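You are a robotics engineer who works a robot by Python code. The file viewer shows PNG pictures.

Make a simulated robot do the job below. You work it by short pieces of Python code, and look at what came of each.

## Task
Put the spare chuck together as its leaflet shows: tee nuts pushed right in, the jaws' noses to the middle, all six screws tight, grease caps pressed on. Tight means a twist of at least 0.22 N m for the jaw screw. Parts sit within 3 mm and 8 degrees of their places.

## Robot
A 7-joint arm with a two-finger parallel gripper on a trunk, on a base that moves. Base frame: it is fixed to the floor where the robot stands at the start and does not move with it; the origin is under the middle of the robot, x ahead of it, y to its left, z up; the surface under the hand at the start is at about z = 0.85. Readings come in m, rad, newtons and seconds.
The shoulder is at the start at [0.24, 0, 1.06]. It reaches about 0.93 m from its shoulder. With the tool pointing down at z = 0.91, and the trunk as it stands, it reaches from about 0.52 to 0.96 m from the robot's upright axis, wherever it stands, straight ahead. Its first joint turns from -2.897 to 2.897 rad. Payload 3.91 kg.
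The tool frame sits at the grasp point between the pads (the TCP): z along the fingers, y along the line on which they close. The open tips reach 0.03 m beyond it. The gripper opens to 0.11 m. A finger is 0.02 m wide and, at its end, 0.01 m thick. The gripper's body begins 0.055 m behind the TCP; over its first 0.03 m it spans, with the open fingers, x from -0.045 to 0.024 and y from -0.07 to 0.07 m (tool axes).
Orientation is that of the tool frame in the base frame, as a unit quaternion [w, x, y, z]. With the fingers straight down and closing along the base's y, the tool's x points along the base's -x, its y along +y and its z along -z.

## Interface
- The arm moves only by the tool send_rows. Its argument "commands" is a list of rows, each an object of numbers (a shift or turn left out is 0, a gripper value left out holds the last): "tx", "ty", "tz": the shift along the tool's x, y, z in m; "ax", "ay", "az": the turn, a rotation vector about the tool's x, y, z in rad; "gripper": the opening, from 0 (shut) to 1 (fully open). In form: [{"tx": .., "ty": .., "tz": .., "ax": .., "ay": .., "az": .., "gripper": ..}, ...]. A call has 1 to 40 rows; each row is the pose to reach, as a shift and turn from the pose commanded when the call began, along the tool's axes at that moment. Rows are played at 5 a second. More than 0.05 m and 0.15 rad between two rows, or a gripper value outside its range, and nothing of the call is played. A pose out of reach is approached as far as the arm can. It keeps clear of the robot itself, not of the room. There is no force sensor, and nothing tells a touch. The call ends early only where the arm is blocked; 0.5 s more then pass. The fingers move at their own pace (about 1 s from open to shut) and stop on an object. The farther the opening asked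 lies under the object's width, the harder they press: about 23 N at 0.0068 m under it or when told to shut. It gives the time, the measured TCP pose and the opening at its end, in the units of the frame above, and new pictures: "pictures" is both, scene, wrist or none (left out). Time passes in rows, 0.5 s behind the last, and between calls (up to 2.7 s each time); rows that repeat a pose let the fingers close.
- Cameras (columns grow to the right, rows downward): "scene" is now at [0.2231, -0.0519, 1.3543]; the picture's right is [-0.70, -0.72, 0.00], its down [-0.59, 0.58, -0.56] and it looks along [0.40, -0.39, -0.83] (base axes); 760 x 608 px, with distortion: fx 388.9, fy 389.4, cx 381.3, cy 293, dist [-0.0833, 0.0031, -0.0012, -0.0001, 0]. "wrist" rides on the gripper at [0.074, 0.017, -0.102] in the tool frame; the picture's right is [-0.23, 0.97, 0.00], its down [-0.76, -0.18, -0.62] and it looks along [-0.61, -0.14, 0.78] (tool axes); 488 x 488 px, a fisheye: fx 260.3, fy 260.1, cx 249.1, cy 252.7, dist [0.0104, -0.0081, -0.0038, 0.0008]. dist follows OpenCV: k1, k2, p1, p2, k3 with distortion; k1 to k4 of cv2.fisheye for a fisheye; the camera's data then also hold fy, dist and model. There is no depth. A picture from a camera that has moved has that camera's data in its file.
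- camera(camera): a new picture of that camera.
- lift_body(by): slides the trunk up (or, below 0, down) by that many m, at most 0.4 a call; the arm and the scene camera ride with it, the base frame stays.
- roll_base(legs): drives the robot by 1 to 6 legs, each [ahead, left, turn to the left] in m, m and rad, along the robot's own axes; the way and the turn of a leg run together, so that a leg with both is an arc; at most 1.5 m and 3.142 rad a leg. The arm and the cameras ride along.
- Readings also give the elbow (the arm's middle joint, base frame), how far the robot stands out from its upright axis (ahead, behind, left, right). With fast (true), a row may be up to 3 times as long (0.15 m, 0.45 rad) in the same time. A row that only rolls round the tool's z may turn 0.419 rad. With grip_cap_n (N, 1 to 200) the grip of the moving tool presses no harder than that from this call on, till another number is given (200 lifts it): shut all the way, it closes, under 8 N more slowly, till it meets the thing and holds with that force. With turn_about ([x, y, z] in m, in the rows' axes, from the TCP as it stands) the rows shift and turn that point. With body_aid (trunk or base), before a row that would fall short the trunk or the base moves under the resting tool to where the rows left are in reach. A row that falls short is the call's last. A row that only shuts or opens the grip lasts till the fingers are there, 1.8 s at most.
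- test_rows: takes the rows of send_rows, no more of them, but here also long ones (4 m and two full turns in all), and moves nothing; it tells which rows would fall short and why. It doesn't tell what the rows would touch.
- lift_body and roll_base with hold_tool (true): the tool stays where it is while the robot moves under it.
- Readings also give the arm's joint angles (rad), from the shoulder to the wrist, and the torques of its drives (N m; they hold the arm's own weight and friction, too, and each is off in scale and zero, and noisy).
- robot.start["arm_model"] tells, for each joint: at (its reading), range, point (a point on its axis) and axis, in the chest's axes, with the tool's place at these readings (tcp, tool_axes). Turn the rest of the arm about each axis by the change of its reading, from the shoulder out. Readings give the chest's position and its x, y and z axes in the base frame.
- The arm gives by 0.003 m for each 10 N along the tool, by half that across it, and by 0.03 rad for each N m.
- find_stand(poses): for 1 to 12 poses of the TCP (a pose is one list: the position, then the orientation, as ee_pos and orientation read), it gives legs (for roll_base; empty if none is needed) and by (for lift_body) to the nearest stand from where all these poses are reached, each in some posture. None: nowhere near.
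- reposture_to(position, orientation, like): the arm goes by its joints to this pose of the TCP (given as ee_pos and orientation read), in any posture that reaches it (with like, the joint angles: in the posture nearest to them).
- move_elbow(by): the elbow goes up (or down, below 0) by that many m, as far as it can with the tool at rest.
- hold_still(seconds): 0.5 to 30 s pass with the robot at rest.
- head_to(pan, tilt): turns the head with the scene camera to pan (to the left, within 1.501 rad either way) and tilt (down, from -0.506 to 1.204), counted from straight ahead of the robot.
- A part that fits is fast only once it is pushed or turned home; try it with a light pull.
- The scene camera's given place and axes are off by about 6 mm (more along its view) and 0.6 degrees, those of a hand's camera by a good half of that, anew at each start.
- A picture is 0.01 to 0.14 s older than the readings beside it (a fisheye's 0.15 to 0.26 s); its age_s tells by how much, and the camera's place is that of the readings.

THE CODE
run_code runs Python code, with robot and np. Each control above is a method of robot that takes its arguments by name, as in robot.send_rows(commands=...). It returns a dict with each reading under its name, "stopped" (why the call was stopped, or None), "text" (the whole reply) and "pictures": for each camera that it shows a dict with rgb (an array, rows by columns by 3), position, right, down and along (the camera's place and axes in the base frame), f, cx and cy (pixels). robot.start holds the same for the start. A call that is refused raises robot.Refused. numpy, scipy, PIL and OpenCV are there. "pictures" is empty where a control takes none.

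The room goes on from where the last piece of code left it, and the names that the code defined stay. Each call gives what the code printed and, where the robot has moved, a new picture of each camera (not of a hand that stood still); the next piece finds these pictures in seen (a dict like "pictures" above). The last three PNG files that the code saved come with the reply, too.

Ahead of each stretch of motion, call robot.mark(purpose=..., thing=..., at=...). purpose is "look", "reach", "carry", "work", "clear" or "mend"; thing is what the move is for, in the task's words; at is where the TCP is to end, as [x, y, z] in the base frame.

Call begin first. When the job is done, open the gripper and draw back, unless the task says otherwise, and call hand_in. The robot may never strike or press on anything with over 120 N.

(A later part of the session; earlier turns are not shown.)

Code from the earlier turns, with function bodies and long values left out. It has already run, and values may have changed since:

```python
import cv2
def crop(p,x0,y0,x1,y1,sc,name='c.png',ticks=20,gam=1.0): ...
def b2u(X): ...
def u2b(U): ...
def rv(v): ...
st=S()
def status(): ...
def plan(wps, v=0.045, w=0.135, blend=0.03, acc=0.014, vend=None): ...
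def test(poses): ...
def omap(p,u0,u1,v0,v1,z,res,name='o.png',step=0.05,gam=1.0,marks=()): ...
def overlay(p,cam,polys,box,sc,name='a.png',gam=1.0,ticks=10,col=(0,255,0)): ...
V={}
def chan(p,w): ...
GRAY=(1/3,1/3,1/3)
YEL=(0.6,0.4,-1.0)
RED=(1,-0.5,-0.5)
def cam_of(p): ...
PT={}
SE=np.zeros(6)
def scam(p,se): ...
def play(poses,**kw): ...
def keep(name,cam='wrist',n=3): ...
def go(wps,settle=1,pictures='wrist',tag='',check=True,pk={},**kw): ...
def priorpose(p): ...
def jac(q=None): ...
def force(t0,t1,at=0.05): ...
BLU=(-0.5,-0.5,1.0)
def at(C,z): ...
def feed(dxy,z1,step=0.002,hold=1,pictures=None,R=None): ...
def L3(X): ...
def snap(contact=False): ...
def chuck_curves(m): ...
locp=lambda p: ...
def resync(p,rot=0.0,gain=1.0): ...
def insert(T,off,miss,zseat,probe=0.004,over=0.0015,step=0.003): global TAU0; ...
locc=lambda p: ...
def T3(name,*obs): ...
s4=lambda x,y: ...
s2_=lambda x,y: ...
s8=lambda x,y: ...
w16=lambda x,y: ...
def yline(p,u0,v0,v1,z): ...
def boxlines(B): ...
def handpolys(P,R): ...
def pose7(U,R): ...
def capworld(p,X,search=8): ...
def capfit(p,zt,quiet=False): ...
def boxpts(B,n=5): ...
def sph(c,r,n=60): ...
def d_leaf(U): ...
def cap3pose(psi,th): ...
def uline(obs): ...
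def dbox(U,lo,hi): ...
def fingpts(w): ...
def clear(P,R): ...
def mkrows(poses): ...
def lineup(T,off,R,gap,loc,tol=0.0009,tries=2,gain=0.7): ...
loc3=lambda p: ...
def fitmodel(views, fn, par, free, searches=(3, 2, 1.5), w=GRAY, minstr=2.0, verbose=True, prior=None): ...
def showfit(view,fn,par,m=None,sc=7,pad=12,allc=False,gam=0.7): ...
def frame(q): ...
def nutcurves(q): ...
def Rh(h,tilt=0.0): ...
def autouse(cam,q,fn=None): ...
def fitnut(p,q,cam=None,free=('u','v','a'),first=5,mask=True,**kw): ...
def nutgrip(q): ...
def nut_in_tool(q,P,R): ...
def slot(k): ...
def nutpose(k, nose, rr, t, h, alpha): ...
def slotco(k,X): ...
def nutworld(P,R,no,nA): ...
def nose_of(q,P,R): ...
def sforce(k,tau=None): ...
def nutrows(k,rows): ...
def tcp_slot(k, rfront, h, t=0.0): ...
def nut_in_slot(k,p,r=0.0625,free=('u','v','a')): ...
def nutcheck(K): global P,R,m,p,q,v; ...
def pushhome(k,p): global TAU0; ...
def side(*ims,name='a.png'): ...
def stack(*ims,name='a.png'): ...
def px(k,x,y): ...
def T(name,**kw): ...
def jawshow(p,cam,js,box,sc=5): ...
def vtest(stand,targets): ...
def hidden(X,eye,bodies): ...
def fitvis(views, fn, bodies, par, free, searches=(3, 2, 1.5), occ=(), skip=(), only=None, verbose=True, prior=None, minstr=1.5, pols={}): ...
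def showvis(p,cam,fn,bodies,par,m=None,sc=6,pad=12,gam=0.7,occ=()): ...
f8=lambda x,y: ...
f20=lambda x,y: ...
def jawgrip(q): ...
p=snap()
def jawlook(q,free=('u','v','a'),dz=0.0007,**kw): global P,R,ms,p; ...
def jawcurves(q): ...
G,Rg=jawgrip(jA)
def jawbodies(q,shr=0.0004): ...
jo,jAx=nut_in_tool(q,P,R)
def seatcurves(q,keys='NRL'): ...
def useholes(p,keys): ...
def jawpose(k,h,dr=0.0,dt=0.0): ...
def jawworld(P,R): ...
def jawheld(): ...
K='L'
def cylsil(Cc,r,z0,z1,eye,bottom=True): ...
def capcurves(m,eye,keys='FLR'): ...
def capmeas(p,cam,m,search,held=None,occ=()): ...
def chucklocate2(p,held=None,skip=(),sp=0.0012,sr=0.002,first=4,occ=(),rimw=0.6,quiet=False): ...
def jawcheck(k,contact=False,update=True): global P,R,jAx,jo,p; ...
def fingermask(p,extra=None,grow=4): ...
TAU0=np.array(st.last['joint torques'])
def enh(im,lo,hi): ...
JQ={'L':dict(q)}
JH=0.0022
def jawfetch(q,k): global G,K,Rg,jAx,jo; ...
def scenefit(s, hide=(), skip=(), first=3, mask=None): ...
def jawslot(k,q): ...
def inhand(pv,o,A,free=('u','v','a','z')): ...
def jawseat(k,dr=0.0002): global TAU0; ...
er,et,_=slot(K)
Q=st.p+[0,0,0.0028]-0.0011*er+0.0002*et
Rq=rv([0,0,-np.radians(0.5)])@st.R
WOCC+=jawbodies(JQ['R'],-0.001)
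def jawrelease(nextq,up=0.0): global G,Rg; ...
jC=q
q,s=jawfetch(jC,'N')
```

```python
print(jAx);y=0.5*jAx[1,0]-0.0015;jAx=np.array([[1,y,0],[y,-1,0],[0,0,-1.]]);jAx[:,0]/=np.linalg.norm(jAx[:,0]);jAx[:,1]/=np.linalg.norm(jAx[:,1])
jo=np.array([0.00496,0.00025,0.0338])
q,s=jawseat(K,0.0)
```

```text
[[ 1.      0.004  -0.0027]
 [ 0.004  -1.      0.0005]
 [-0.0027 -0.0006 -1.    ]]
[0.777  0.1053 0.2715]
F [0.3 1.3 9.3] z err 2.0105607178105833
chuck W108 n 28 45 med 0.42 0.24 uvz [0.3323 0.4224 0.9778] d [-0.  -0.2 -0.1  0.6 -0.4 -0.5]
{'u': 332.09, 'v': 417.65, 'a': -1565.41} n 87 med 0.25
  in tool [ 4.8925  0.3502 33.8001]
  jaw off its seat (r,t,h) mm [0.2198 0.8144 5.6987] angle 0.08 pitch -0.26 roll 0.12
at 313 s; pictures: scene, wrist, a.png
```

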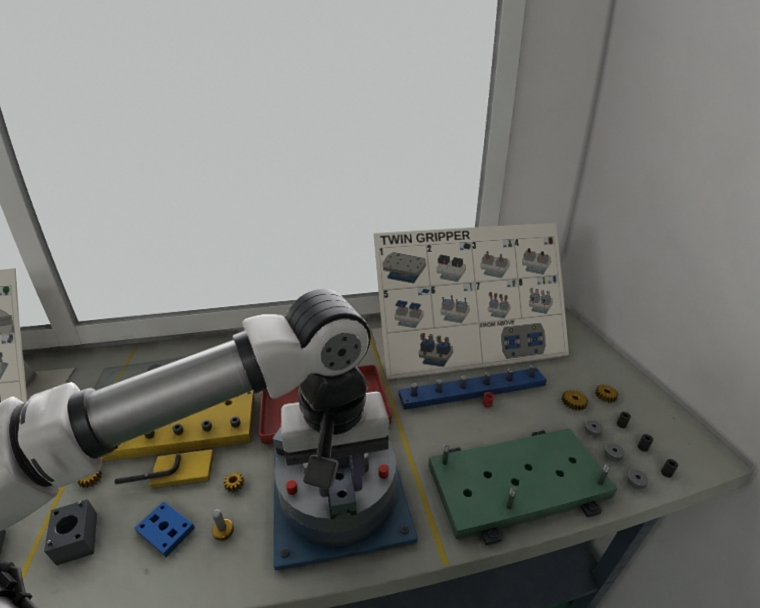

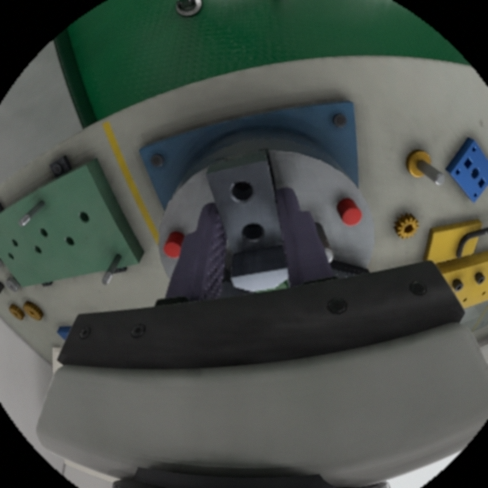

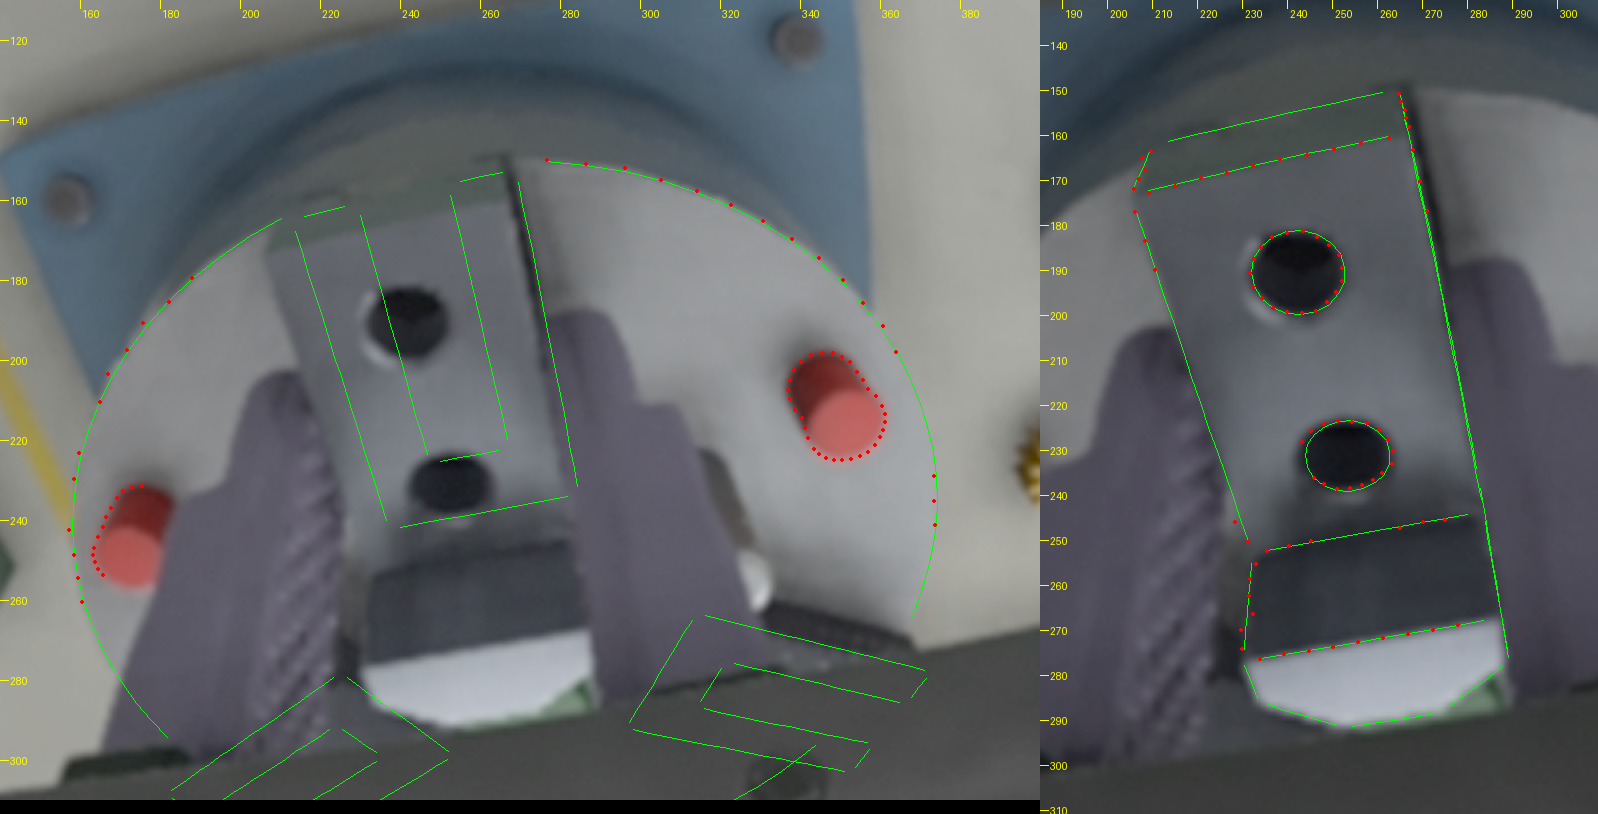

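```python
robot.mark(purpose="mend",thing="jaw",at=L3(jawpose(K,JH)[0]))
er,et,_=slot(K);d=-0.0009*et-0.0001*er;p0=st.p.copy()
play([(p0+[0,0,0.0032],st.R,None),(p0+d+[0,0,0.0034],st.R,None),(p0+d+[0,0,0.0034],st.R,None),(p0+d+[0,0,0.0016],st.R,None),(p0+d,st.R,None),(p0+d,st.R,None)],pictures=None)
F=force(TAU0,st.last['joint torques']);print('F',F,'z err',(st.mp[2]-st.p[2])*1e3)
if F[2]<4.5: F=feed(None,jawpose(K,JH-0.0018)[0][2],step=0.0017,hold=3,pictures='wrist')
q,s=jawcheck(K,True,False)
```

```text
F [ 0.3 -0.5 13.4] z err 2.0105607178105833
chuck W109 n 26 45 med 0.58 0.24 uvz [0.3319 0.4222 0.978 ] d [-0.1  0.1  0.1  0.6 -0.4 -0.4]
{'u': 331.66, 'v': 417.4, 'a': -1562.55} n 88 med 0.29
  in tool [ 4.9063  0.3715 33.7998]
  jaw off its seat (r,t,h) mm [0.4745 0.382  5.851 ] angle 0.24 pitch -0.24 roll 0.22
at 315 s; pictures: scene, wrist, a.png
```

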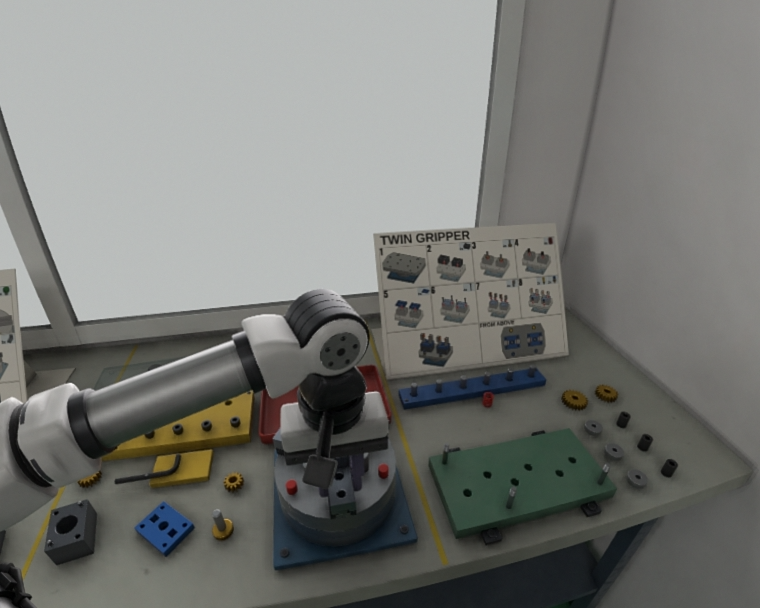

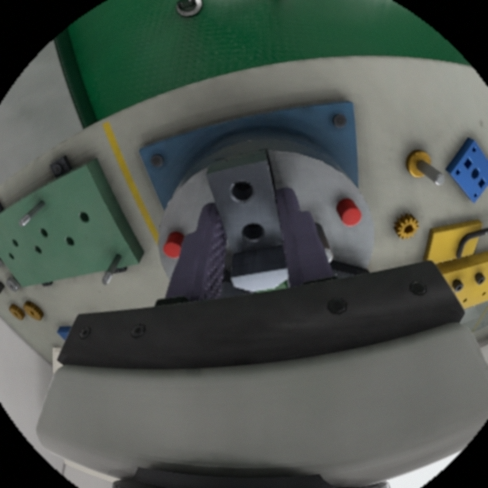

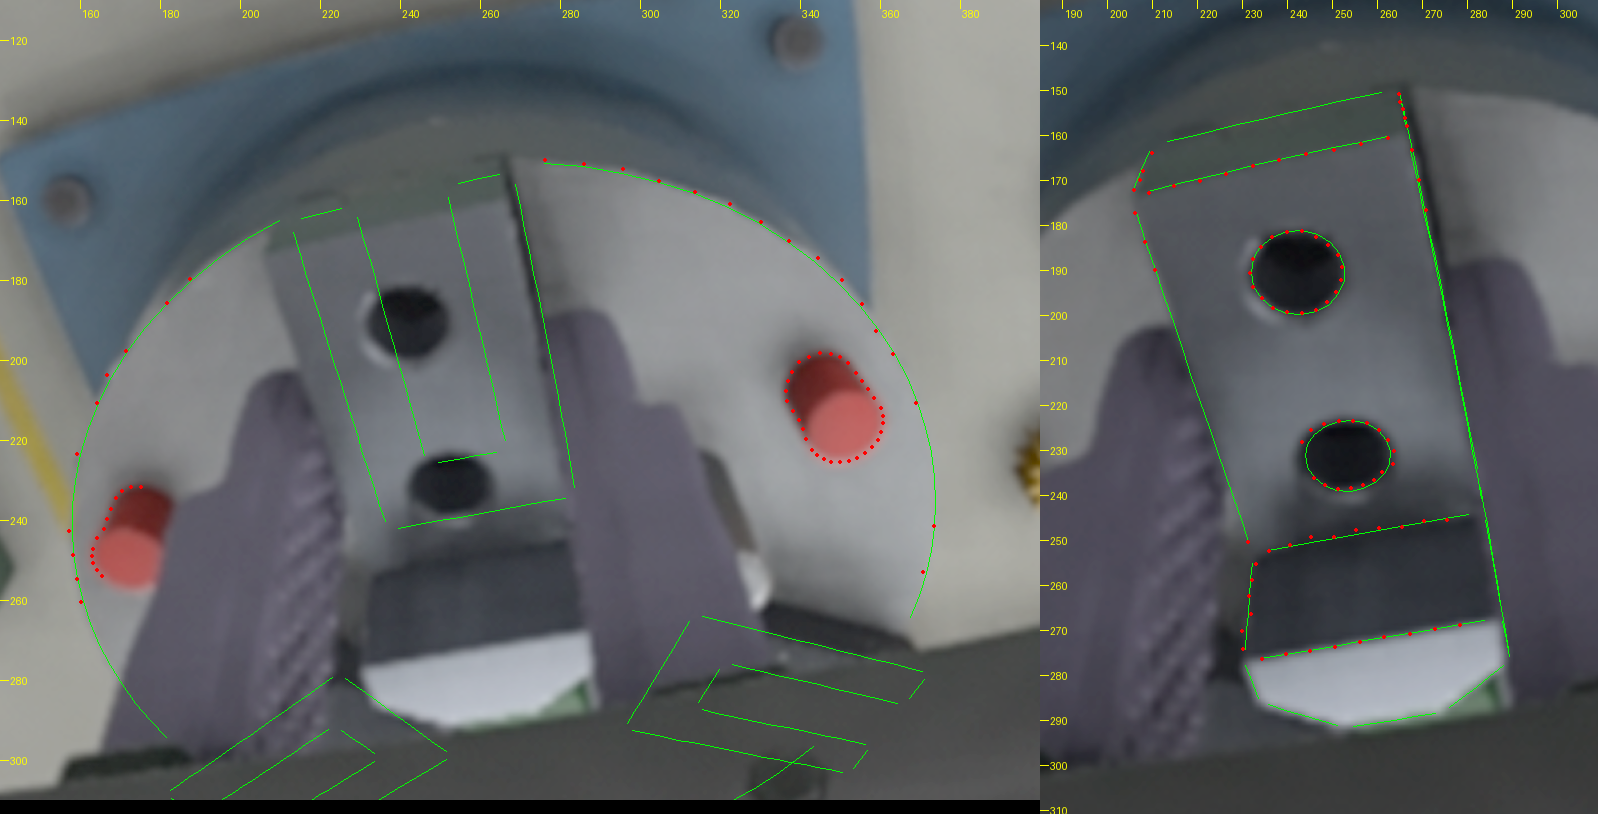

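```python
ks=['W99','W103','W104','W107','W108','W109']
side(*[enh(crop(V[k],250,138,285,195,7,None,10),20,150) for k in ks],name='a.png')
for k in ks:
    g=chan(V[k],GRAY);prof=np.mean([cv2.remap(g.astype(np.float32),(np.arange(260,278,0.5)+(y-165)*0.19).astype(np.float32)[None],np.full((1,36),y,np.float32),cv2.INTER_CUBIC)[0] for y in range(163,182)],0)
    print(k,np.round(prof).astype(int).tolist())
s=keep('S25','scene',8);cs=scam(s,SE);crop(s,305,455,380,530,12,'b.png',10,0.6)
J=jac();dt=-(np.array(st.last['joint torques'])-TAU0);print(dt)
w=np.array([1,1,1,1.5,5,5,5.]);W=np.linalg.lstsq(J.T*w[:,None],dt*w,rcond=None)[0];print('F',b2u(W[:3]),'M about TCP',b2u(W[3:]))
```

```text
W99 [71, 71, 70, 70, 70, 70, 70, 70, 70, 70, 70, 70, 71, 70, 67, 61, 52, 42, 35, 33, 36, 41, 45, 49, 51, 52, 53, 54, 55, 56, 56, 57, 57, 57, 58, 58]
W103 [70, 70, 70, 70, 69, 69, 68, 68, 68, 68, 68, 69, 68, 66, 61, 52, 43, 34, 31, 33, 38, 44, 49, 52, 53, 54, 55, 55, 56, 56, 57, 57, 57, 58, 58, 59]
W104 [70, 70, 70, 69, 69, 68, 68, 68, 68, 68, 69, 69, 69, 67, 62, 54, 45, 38, 35, 37, 42, 46, 50, 52, 54, 55, 55, 56, 57, 57, 58, 58, 58, 58, 59, 59]
W107 [60, 60, 61, 61, 61, 62, 62, 63, 63, 64, 65, 66, 67, 68, 67, 64, 58, 52, 48, 47, 48, 51, 53, 56, 57, 58, 59, 60, 61, 62, 63, 64, 65, 66, 67, 69]
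W108 [59, 59, 59, 59, 59, 59, 60, 60, 60, 60, 61, 63, 64, 65, 63, 58, 49, 38, 26, 18, 15, 17, 24, 31, 37, 42, 46, 48, 49, 49, 49, 48, 48, 49, 50, 52]
W109 [57, 57, 57, 58, 58, 58, 59, 59, 59, 60, 60, 62, 63, 64, 62, 57, 49, 37, 26, 19, 18, 23, 30, 37, 42, 45, 47, 48, 49, 49, 49, 49, 50, 51, 52, 53]
[ 0.17  1.04 -3.95 -1.7  -0.15 -0.04  0.02]
F [ 0.095   0.3082 13.2033] M about TCP [-0.2031 -0.0694 -0.0259]
at 315 s; pictures: a.png, b.png
```

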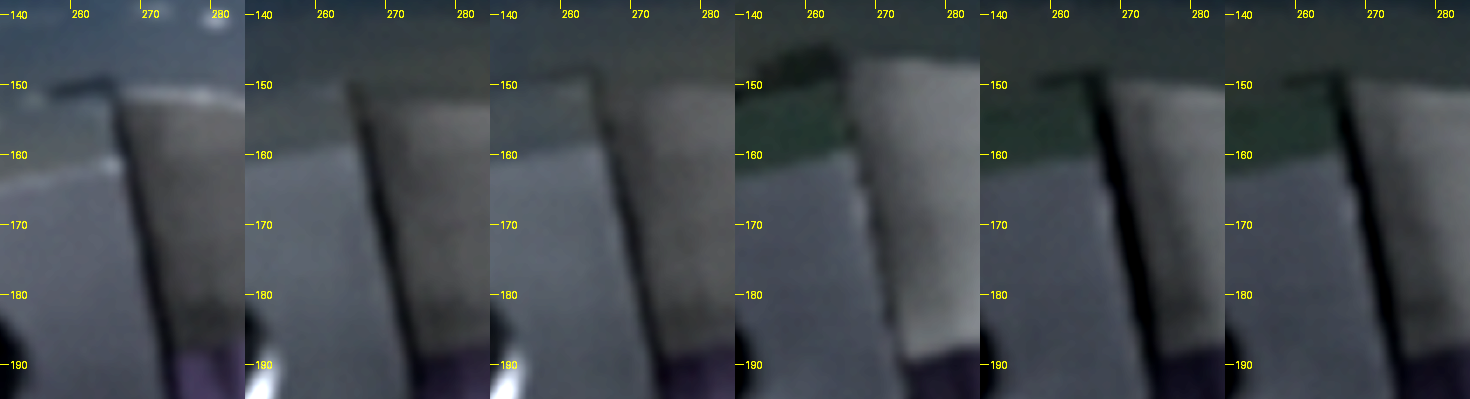

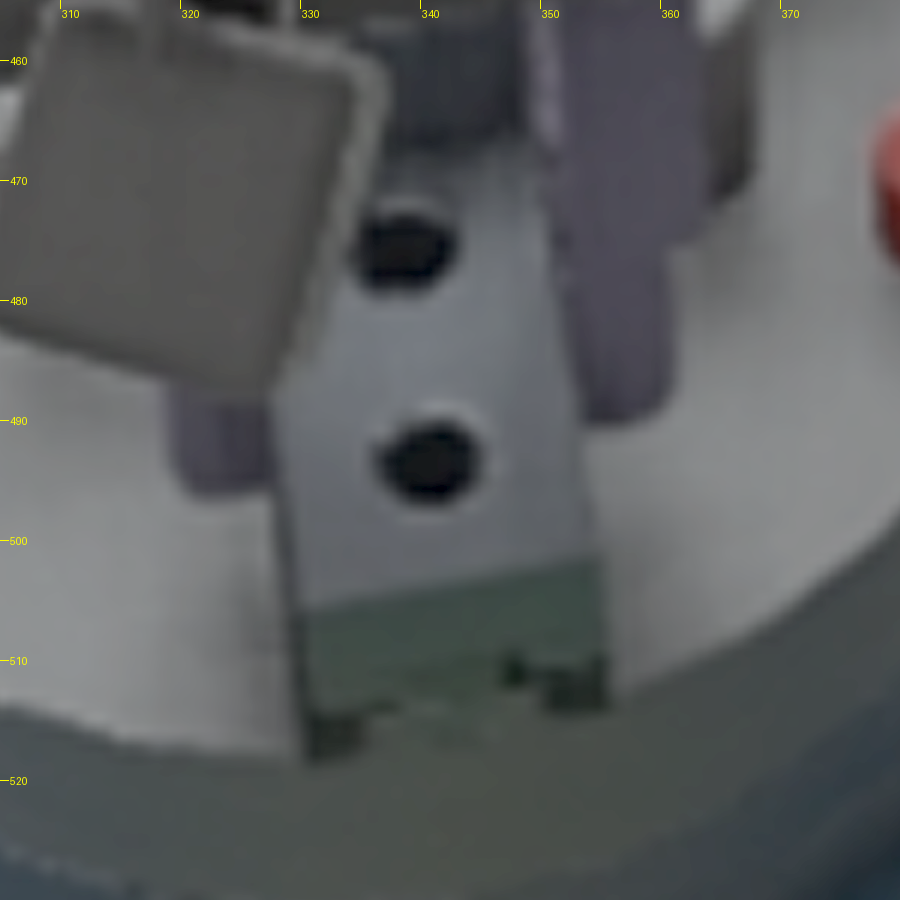

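```python
def strip(pv):
    g=chan(pv,GRAY);prof=np.mean([cv2.remap(g.astype(np.float32),(np.arange(260,278,0.5)+(y-165)*0.19).astype(np.float32)[None],np.full((1,36),y,np.float32),cv2.INTER_CUBIC)[0] for y in range(163,182)],0);print(np.round(prof[12:30]).astype(int).tolist())
p0=st.p.copy();d=-0.0007*et-0.0003*er
play([(p0+[0,0,0.0038],st.R,None),(p0+d+[0,0,0.004],st.R,None)]+[(p0+d+[0,0,0.004],st.R,None)]*3,pictures='wrist');print(force(TAU0,st.last['joint torques']))
q,s=jawcheck(K,False,False);strip(p);strip(V['W99']);strip(V['W103'])
```

```text
[-0.3 -0.2  1.3]
chuck W110 n 27 46 med 0.42 0.21 uvz [0.331  0.4227 0.979 ] d [-0.1 -0.2 -0.4  0.3 -0.1  0.1]
{'u': 330.81, 'v': 417.78, 'a': -1563.75} n 86 med 0.28
  in tool [ 4.9113  0.2862 33.8   ]
  jaw off its seat (r,t,h) mm [ 0.0928 -0.463   6.8992] angle 0.17 pitch -0.05 roll 0.11
[62, 63, 62, 57, 51, 43, 37, 35, 36, 39, 42, 44, 46, 47, 48, 49, 50, 51]
[71, 70, 67, 61, 52, 42, 35, 33, 36, 41, 45, 49, 51, 52, 53, 54, 55, 56]
[68, 66, 61, 52, 43, 34, 31, 33, 38, 44, 49, 52, 53, 54, 55, 55, 56, 56]
at 316 s; pictures: scene, wrist, a.png
```

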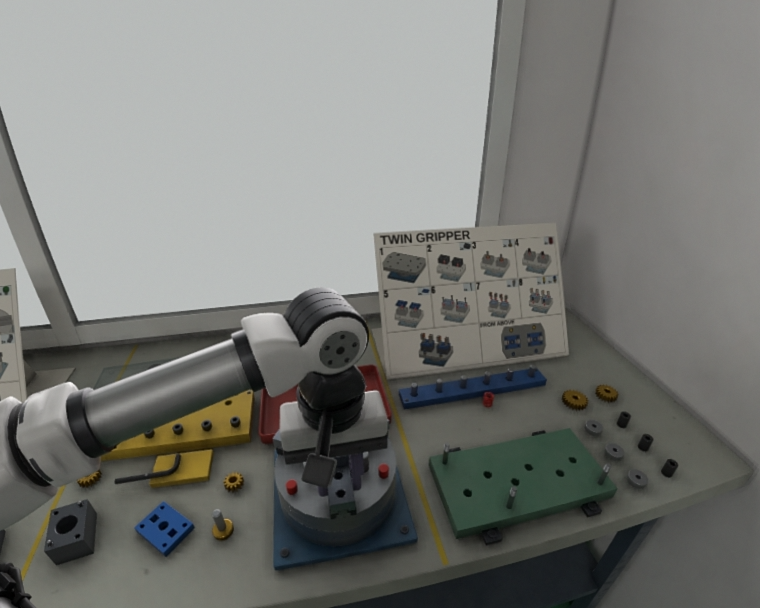

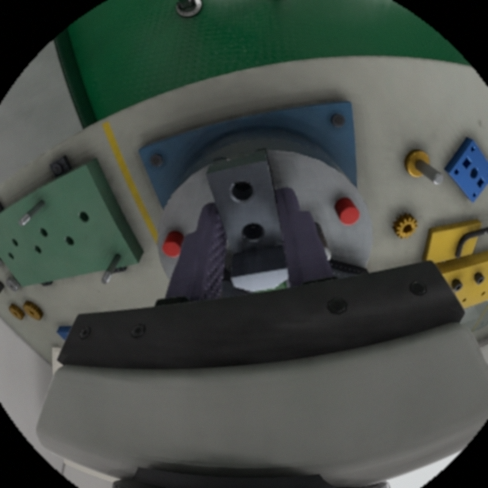

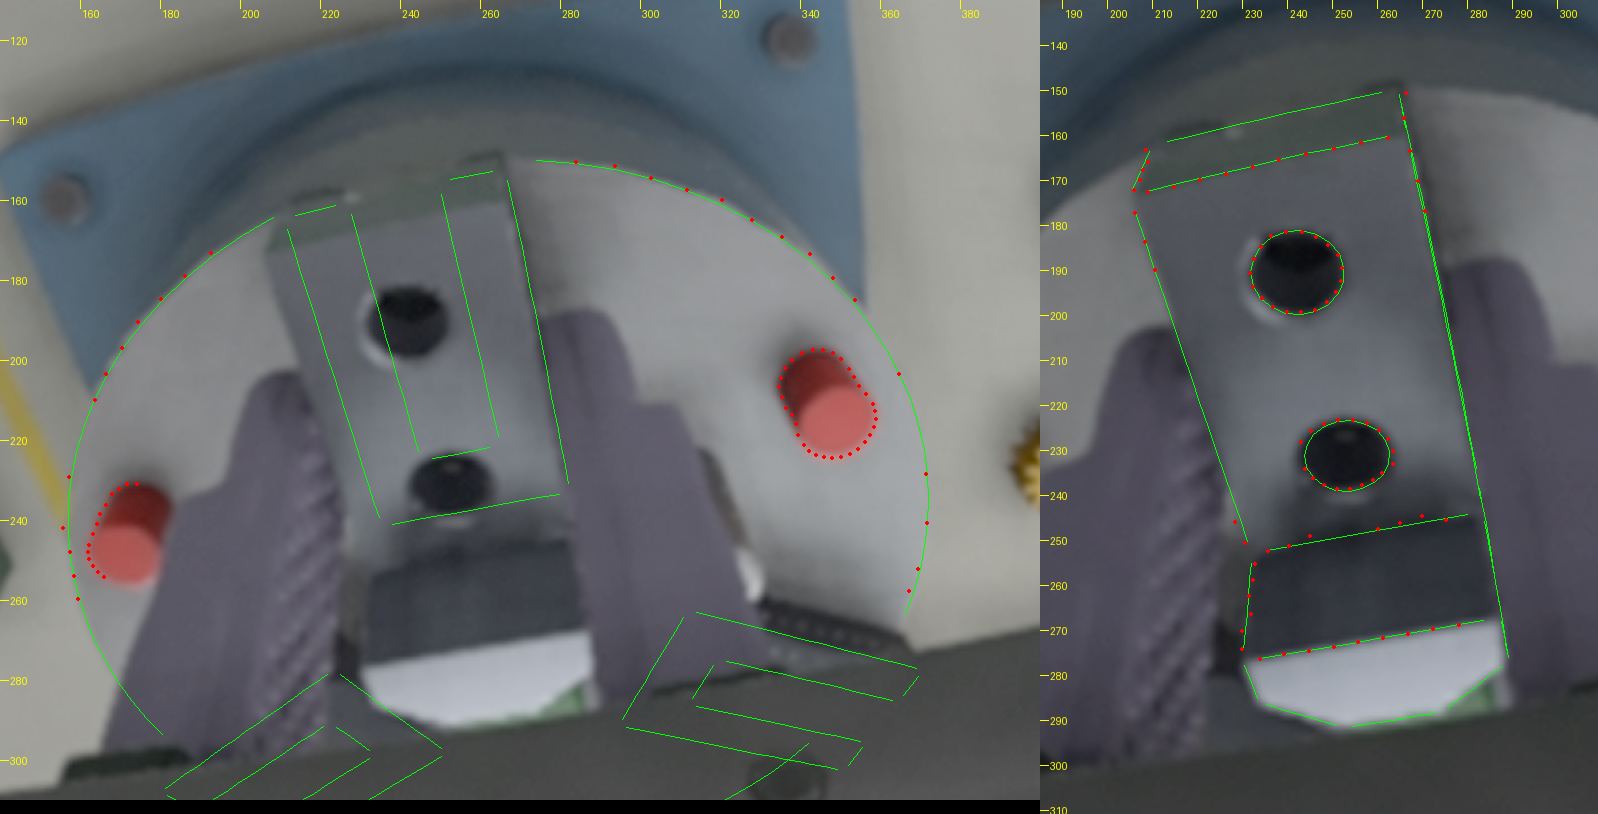

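```python
robot.mark(purpose="carry",thing="jaw",at=L3(jawpose(K,JH)[0]))
z0=st.p[2]-(s[2]-JH);F=feed(None,z0+0.0015,step=0.0011,hold=2)
if F[2]<4.5: F=feed(None,z0-0.0015,step=0.0015,hold=3,pictures='wrist')
q,s=jawcheck(K,True,False);strip(p)
```

```text
feed z cmd 0.9761 read 0.9759 (err -0.2) F [-0.3 -0.2  0.8] w 0.0299
feed z cmd 0.9731 read 0.9743 (err 1.2) F [-0.4 -0.   6. ] w 0.0299
chuck W111 n 27 45 med 0.51 0.20 uvz [0.3309 0.4219 0.9749] d [-0.9  0.1  0.1  0.3 -0.2  0. ]
{'u': 330.54, 'v': 417.08, 'a': -1562.26} n 86 med 0.22
  in tool [ 4.9399  0.3423 33.8   ]
  jaw off its seat (r,t,h) mm [ 0.7889 -0.7341  2.83  ] angle 0.26 pitch -0.24 roll 0.03
[68, 68, 67, 63, 56, 49, 43, 40, 40, 42, 44, 45, 46, 48, 49, 50, 52, 53]
at 318 s; pictures: scene, wrist, a.png
```

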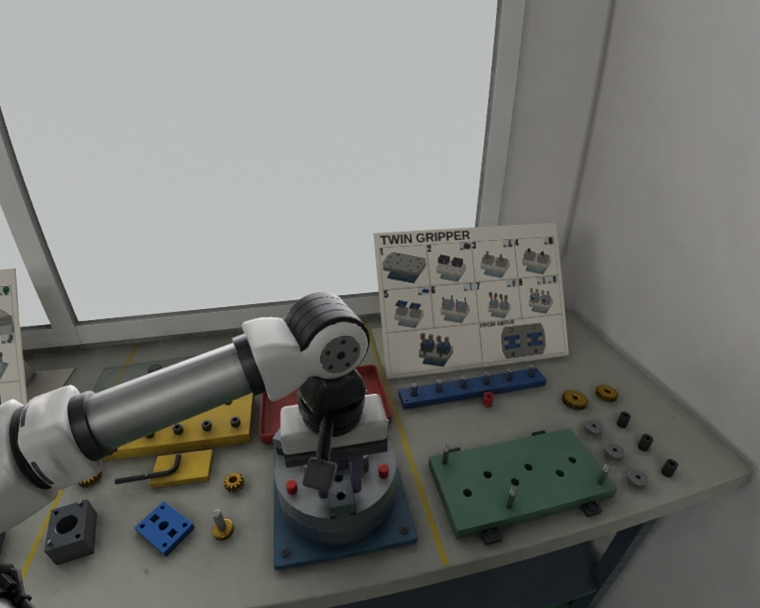

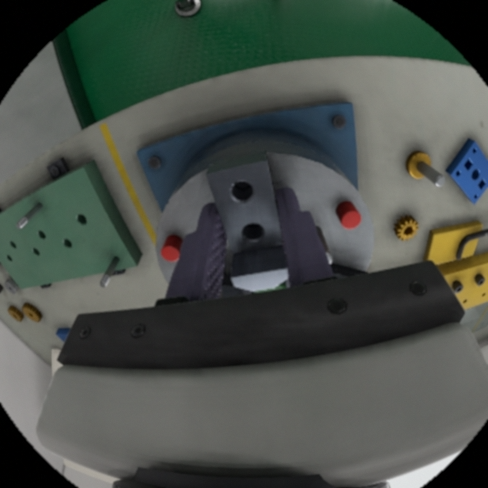

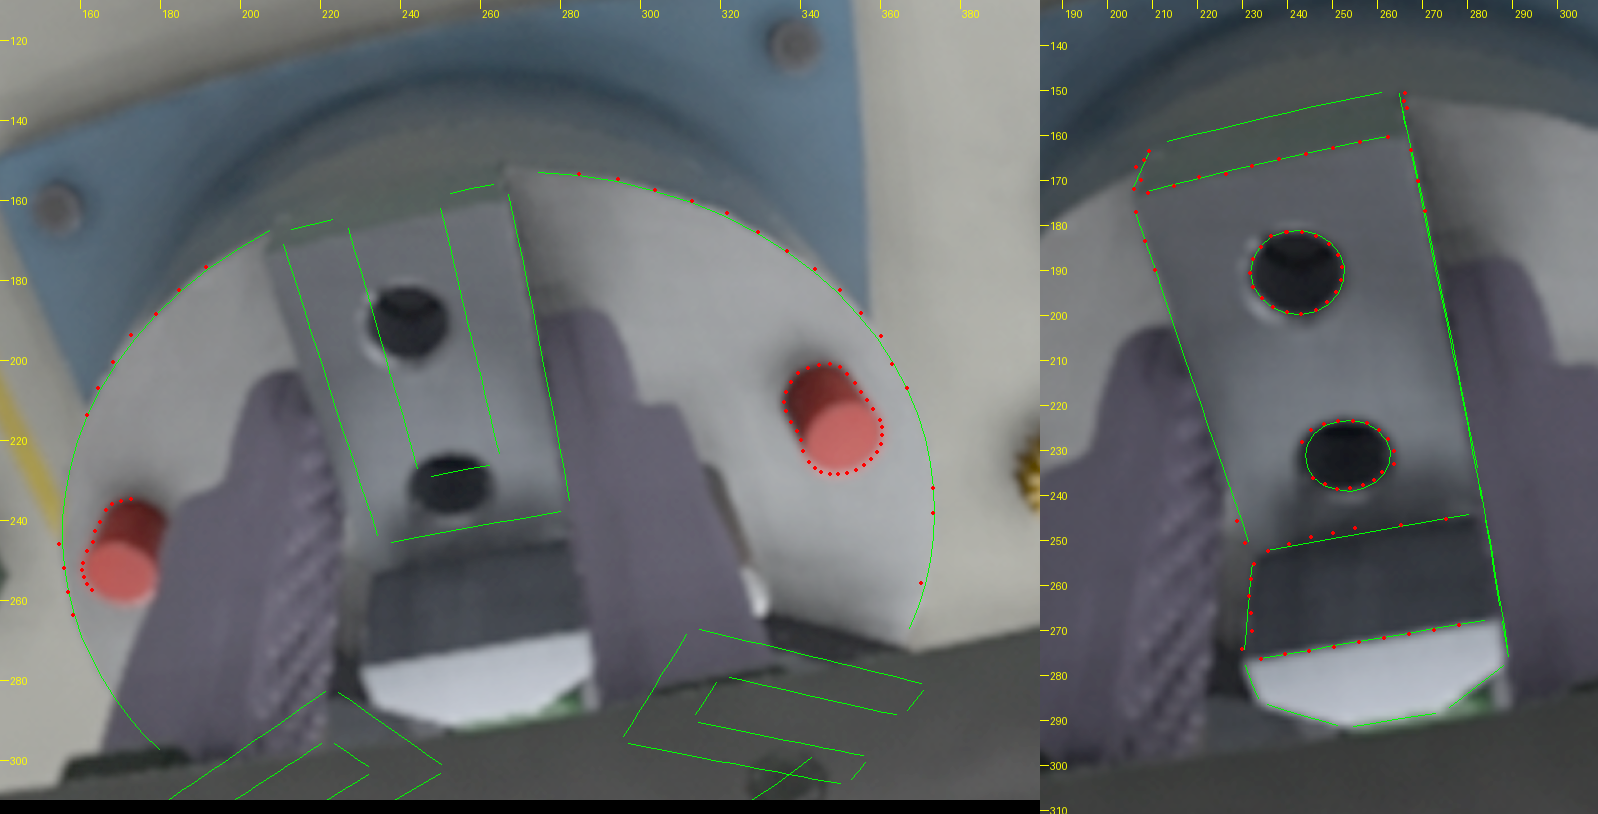

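```python
JQ['N']=dict(q)
for k in('W16','W17','W27','W28','W33','W34'):
    print(k,b2u(V[k]['tp']),V[k]['w'])
side(crop(V['W16'],100,0,488,260,2.2,None,gam=0.7),crop(V['W27'],0,0,388,260,2.2,None,gam=0.7))
print(BLU,RED,YEL)
```

```text
W16 [0.086  0.6846 0.9459] 0.0564
W17 [0.084  0.6889 0.9049] 0.0554
W27 [0.0276 0.6885 0.9424] 0.0278
W28 [0.0277 0.689  0.9203] 0.0126
W33 [-0.0234  0.6877  0.9395] 0.0278
W34 [-0.0215  0.6882  0.9203] 0.0129
(-0.5, -0.5, 1.0) (1, -0.5, -0.5) (0.6, 0.4, -1.0)
at 318 s; pictures: a.png
```

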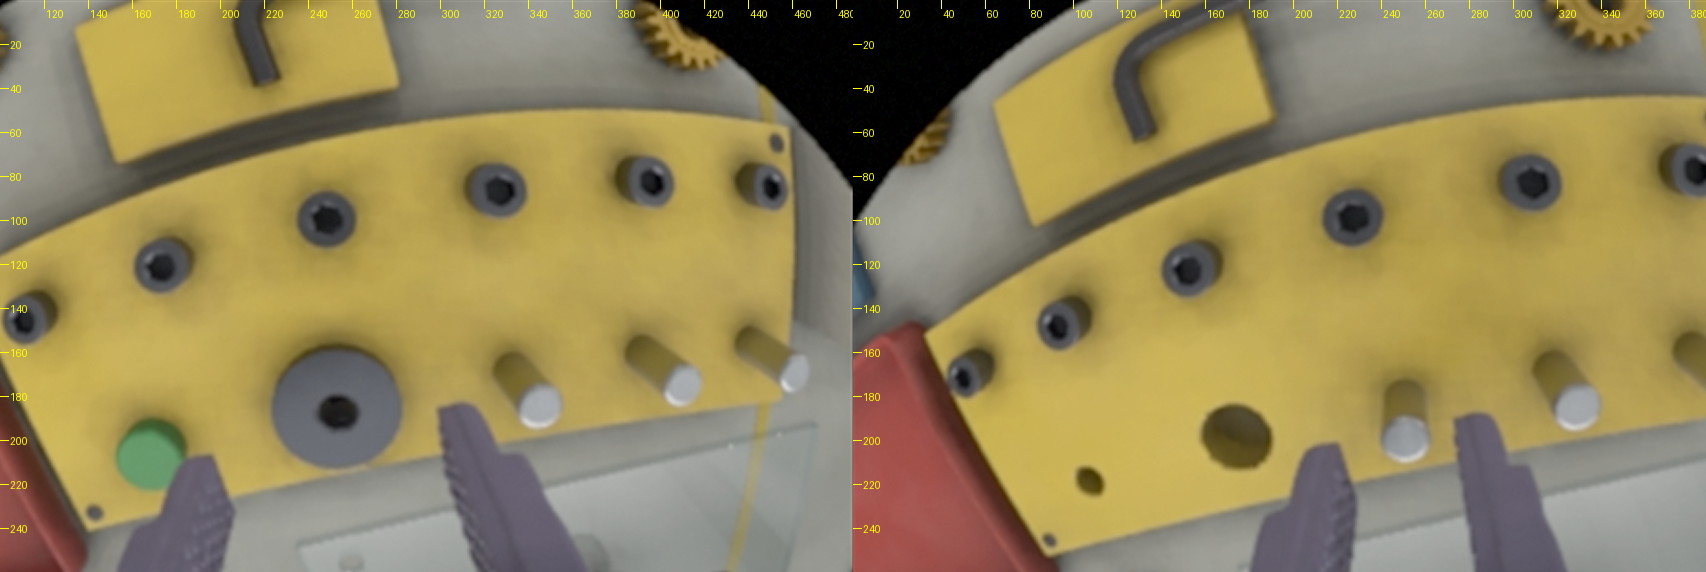

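```python
er,et,_=slot(K);Q=st.p+[0,0,0.0019]-0.0007*er+0.0002*et
play([(at(st.p,Q[2]),st.R,None),(Q,st.R,None),(Q,st.R,None),(Q,st.R,None)],pictures='wrist');print(force(TAU0,st.last['joint torques']))
q,s=jawcheck(K,True,False);JQ['N']=dict(q);WOCC+=jawbodies(JQ['N'],-0.001)
X=PT['s6'];SG=0.24
wps=[(st.p+[0,0,0.025],None,None,0.02),(at(st.p,1.03),Rh(115),None),(u2b([0.26,0.51,1.04]),Rh(220),0.3),(at(X,1.0),Rh(325),SG),(at(X,0.925),Rh(360),SG,0.025)]
pp=plan(wps,blend=0.04,w=0.145);print(len(pp),test(pp))
```

```text
[-0.4 -0.2  1.9]
chuck W112 n 28 46 med 0.40 0.26 uvz [0.3309 0.423  0.9751] d [-0.   0.5 -0.4  0.6 -0.3 -0.3]
{'u': 330.68, 'v': 418.17, 'a': -1561.65} n 87 med 0.23
  in tool [ 4.9     0.3315 33.7998]
  jaw off its seat (r,t,h) mm [-0.2968 -0.5901  2.9582] angle 0.29 pitch -0.04 roll 0.14
39 every row is in reach
at 319 s; pictures: scene, wrist, a.png
```

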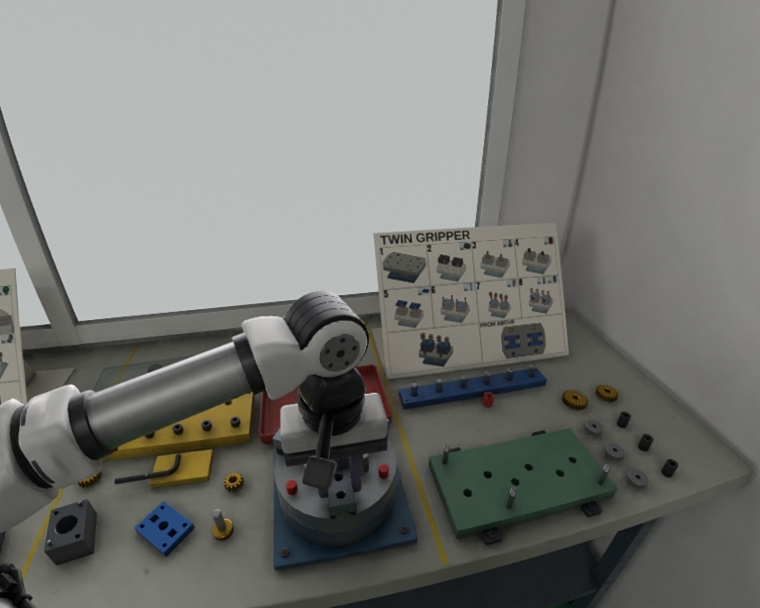

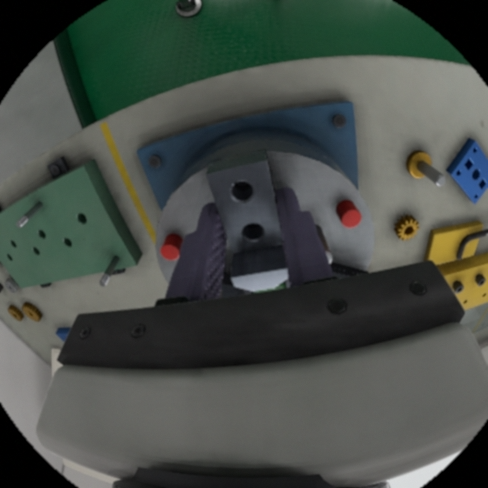

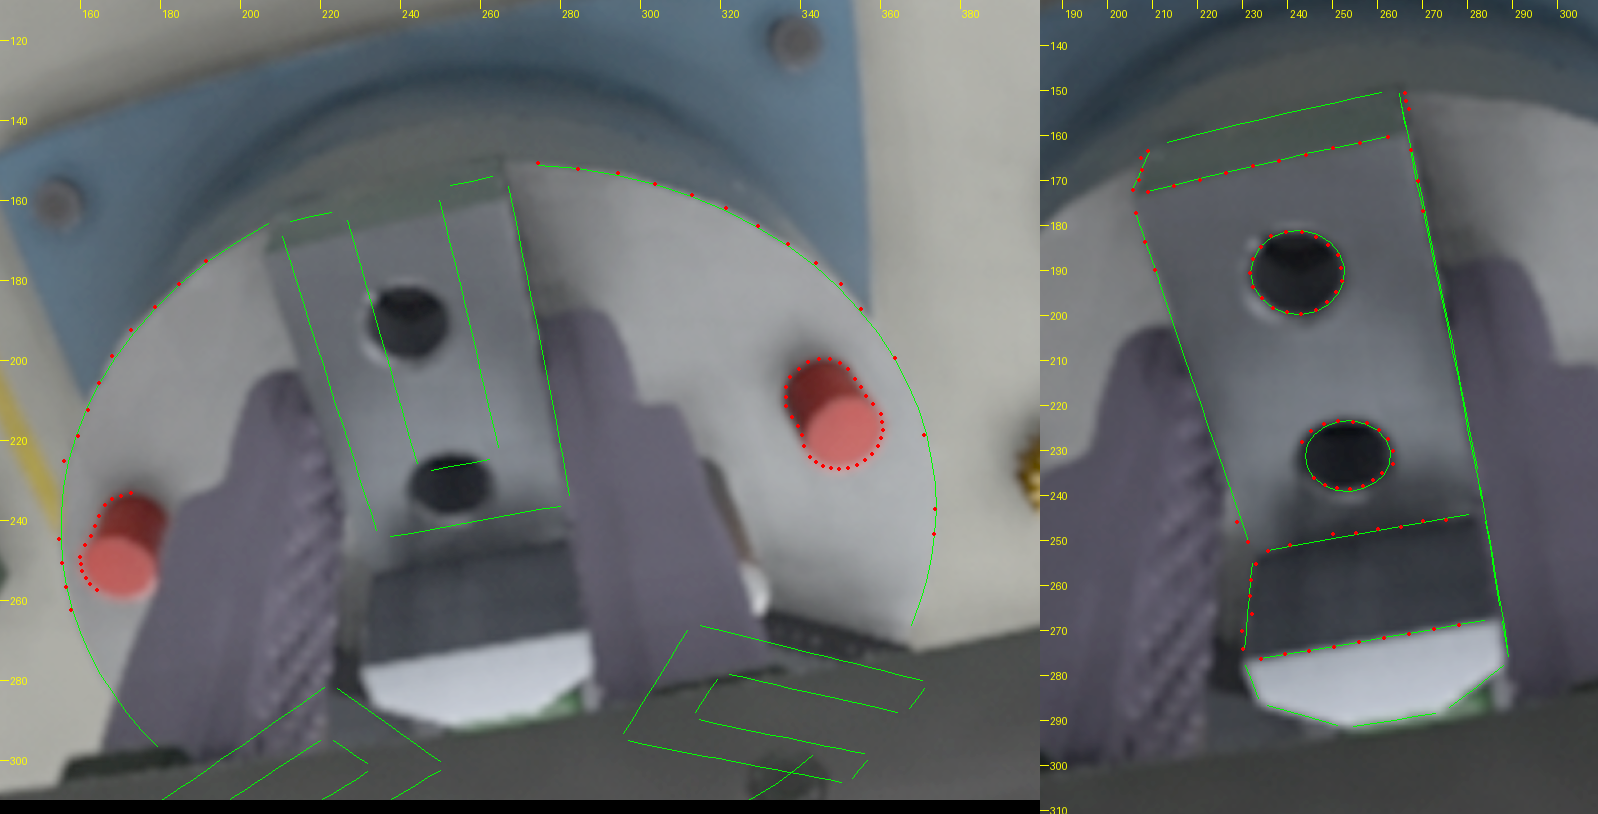

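```python
robot.mark(purpose="clear",thing="jaw",at=L3(at(st.p,1.03)))
play([(st.p,st.R,0.38)],pictures=None)
robot.mark(purpose="reach",thing="screw",at=L3(at(X,0.9045)))
wps=[(st.p+[0,0,0.032],None,None,0.02),(at(st.p,1.035),Rh(115),None),(u2b([0.26,0.51,1.04]),Rh(220),0.3),(at(X,1.0),Rh(325),SG),(at(X,0.925),Rh(360),SG,0.025)]
go(wps,settle=3,blend=0.04,w=0.145);status()
p=snap();P,R=priorpose(p);p['pose']=(P-[0,0,0.0007],R);P,R=p['pose'];c=cam_of(p)
L=[Xc for k in('s4','s5','s6') for Xc,N in cylsil(PT[k],0.008,0.872,0.8834,c['position']).values()]
overlay(p,c,L,(160,20,320,220),6,'a.png',0.7)
```

```text
t 329.3 stopped None | uvz [0.171  0.6309 0.9253] err mm [ 0.7 -1.9  0.3] rot mrad [-2.6  1.  -2.1] w 0.027 
 q [-1.049  1.878  1.676  1.606  1.264  1.459 -2.094] base [-0.3044, -0.1305, -0.729] chest z 1.0525 elbow [0.0205 0.303  1.1582]
at 329 s; pictures: scene, wrist, a.png
```

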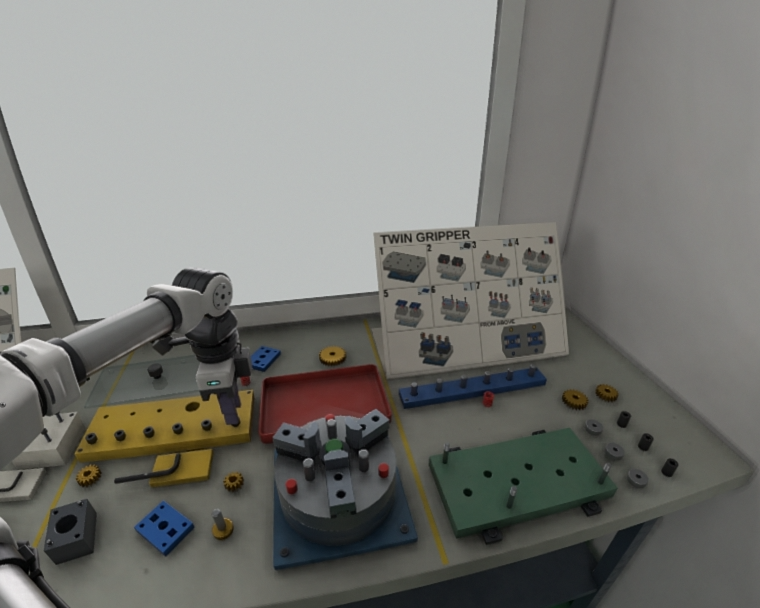

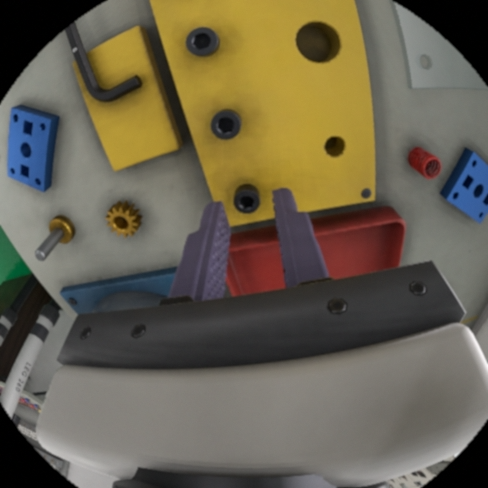

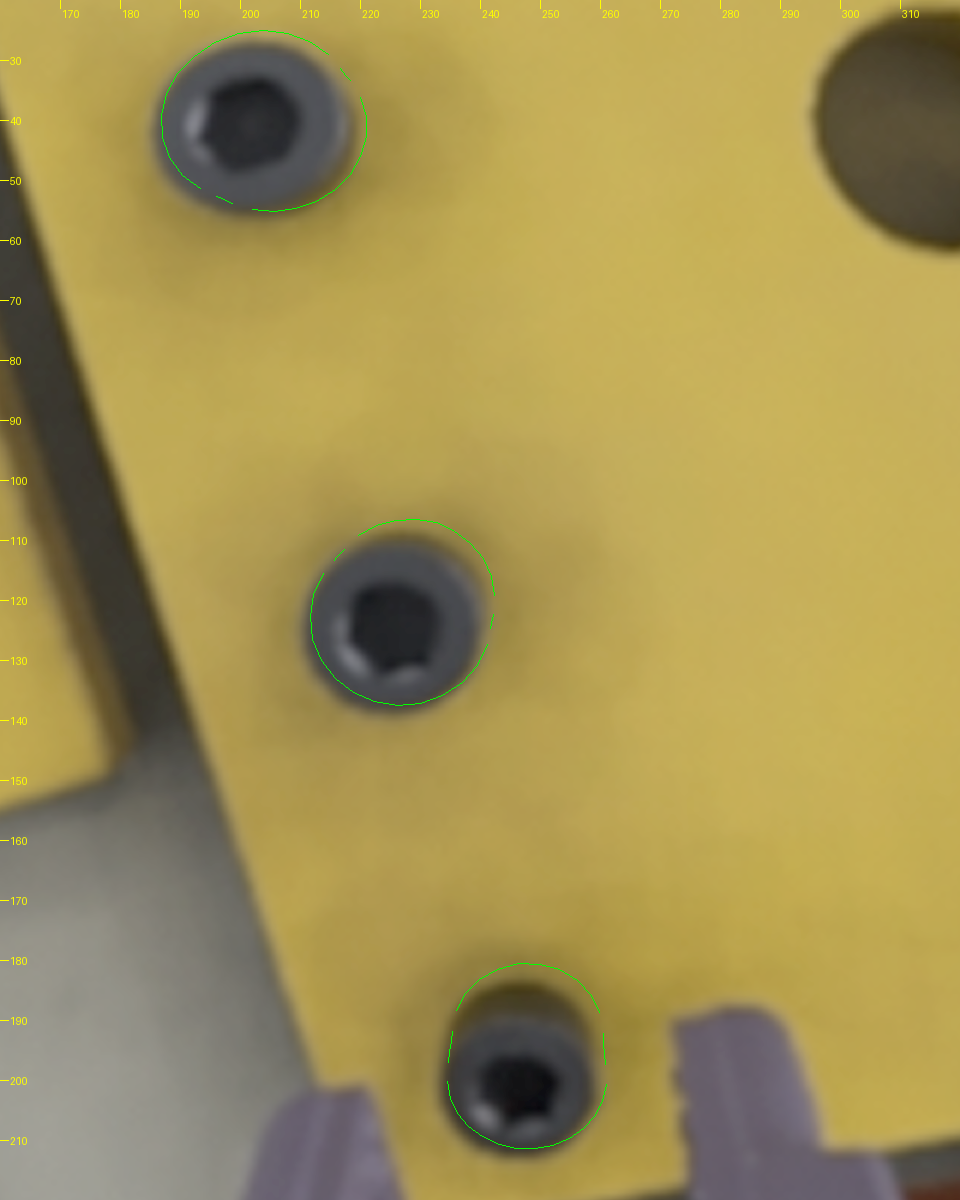

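```python
SC=dict(r=0.008,hh=0.010)
def headcurves(q,eye,bottom=True): return cylsil(u2b([q['u'],q['v'],0]),q['r'],q['z']-q['hh'],q['z'],eye,bottom)
def fithead(p,X,cam=None,free=('u','v'),searches=(4,2,1.5),pol=-1,w=GRAY,use='tblr',mask=True,verbose=False,**kw):
    cam=cam or cam_of(p);U=b2u(X);q=dict(SC,u=U[0],v=U[1],z=U[2],**kw);fn=lambda q:headcurves(q,cam['position'])
    v=(p,cam,fingermask(p,grow=1) if mask else None,{n:pol for n in use});q,ms=fitmodel([v],fn,q,list(free),searches=searches,w=w,verbose=verbose)
    return u2b([q['u'],q['v'],q['z']]),q,lambda sc=10:showfit(v,fn,q,ms[0],sc=sc)
ims=[]
for k in('s4','s5','s6'):
    Xs,qs,sh=fithead(p,PT[k],free=('u','v','r','hh') if k=='s6' else ('u','v','r'),verbose=True);print(b2u(Xs-PT[k])*1e3);ims.append(sh())
cc=dict(c);cc['rgb']=p['rgb']
stack(side(*ims,name=None),omap(cc,-0.02,0.15,0.53,0.61,0.866,0.00012,None,step=0.01,gam=0.7))
W113=p
```

```text
{'u': 74.47, 'v': 628.6, 'r': 6.14} n 13 med 0.12
[0.382  0.0894 0.    ]
{'u': 122.91, 'v': 627.7, 'r': 5.23} n 10 med 0.11
[ 0.7759 -1.03    0.    ]
code65:57: RuntimeWarning: invalid value encountered in divide
  uv=proj(cam,cur[n][0]);tg=np.gradient(uv,axis=0)[i];tg/=np.linalg.norm(tg,axis=1)[:,None];d=e-uv[i];r.append(d[:,0]*tg[:,1]-d[:,1]*tg[:,0])
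{'u': 170.82, 'v': 628.23, 'r': 5.93, 'hh': 5.59} n 16 med 0.13
[ 0.8015 -0.8015  0.    ]
at 329 s; pictures: a.png
```

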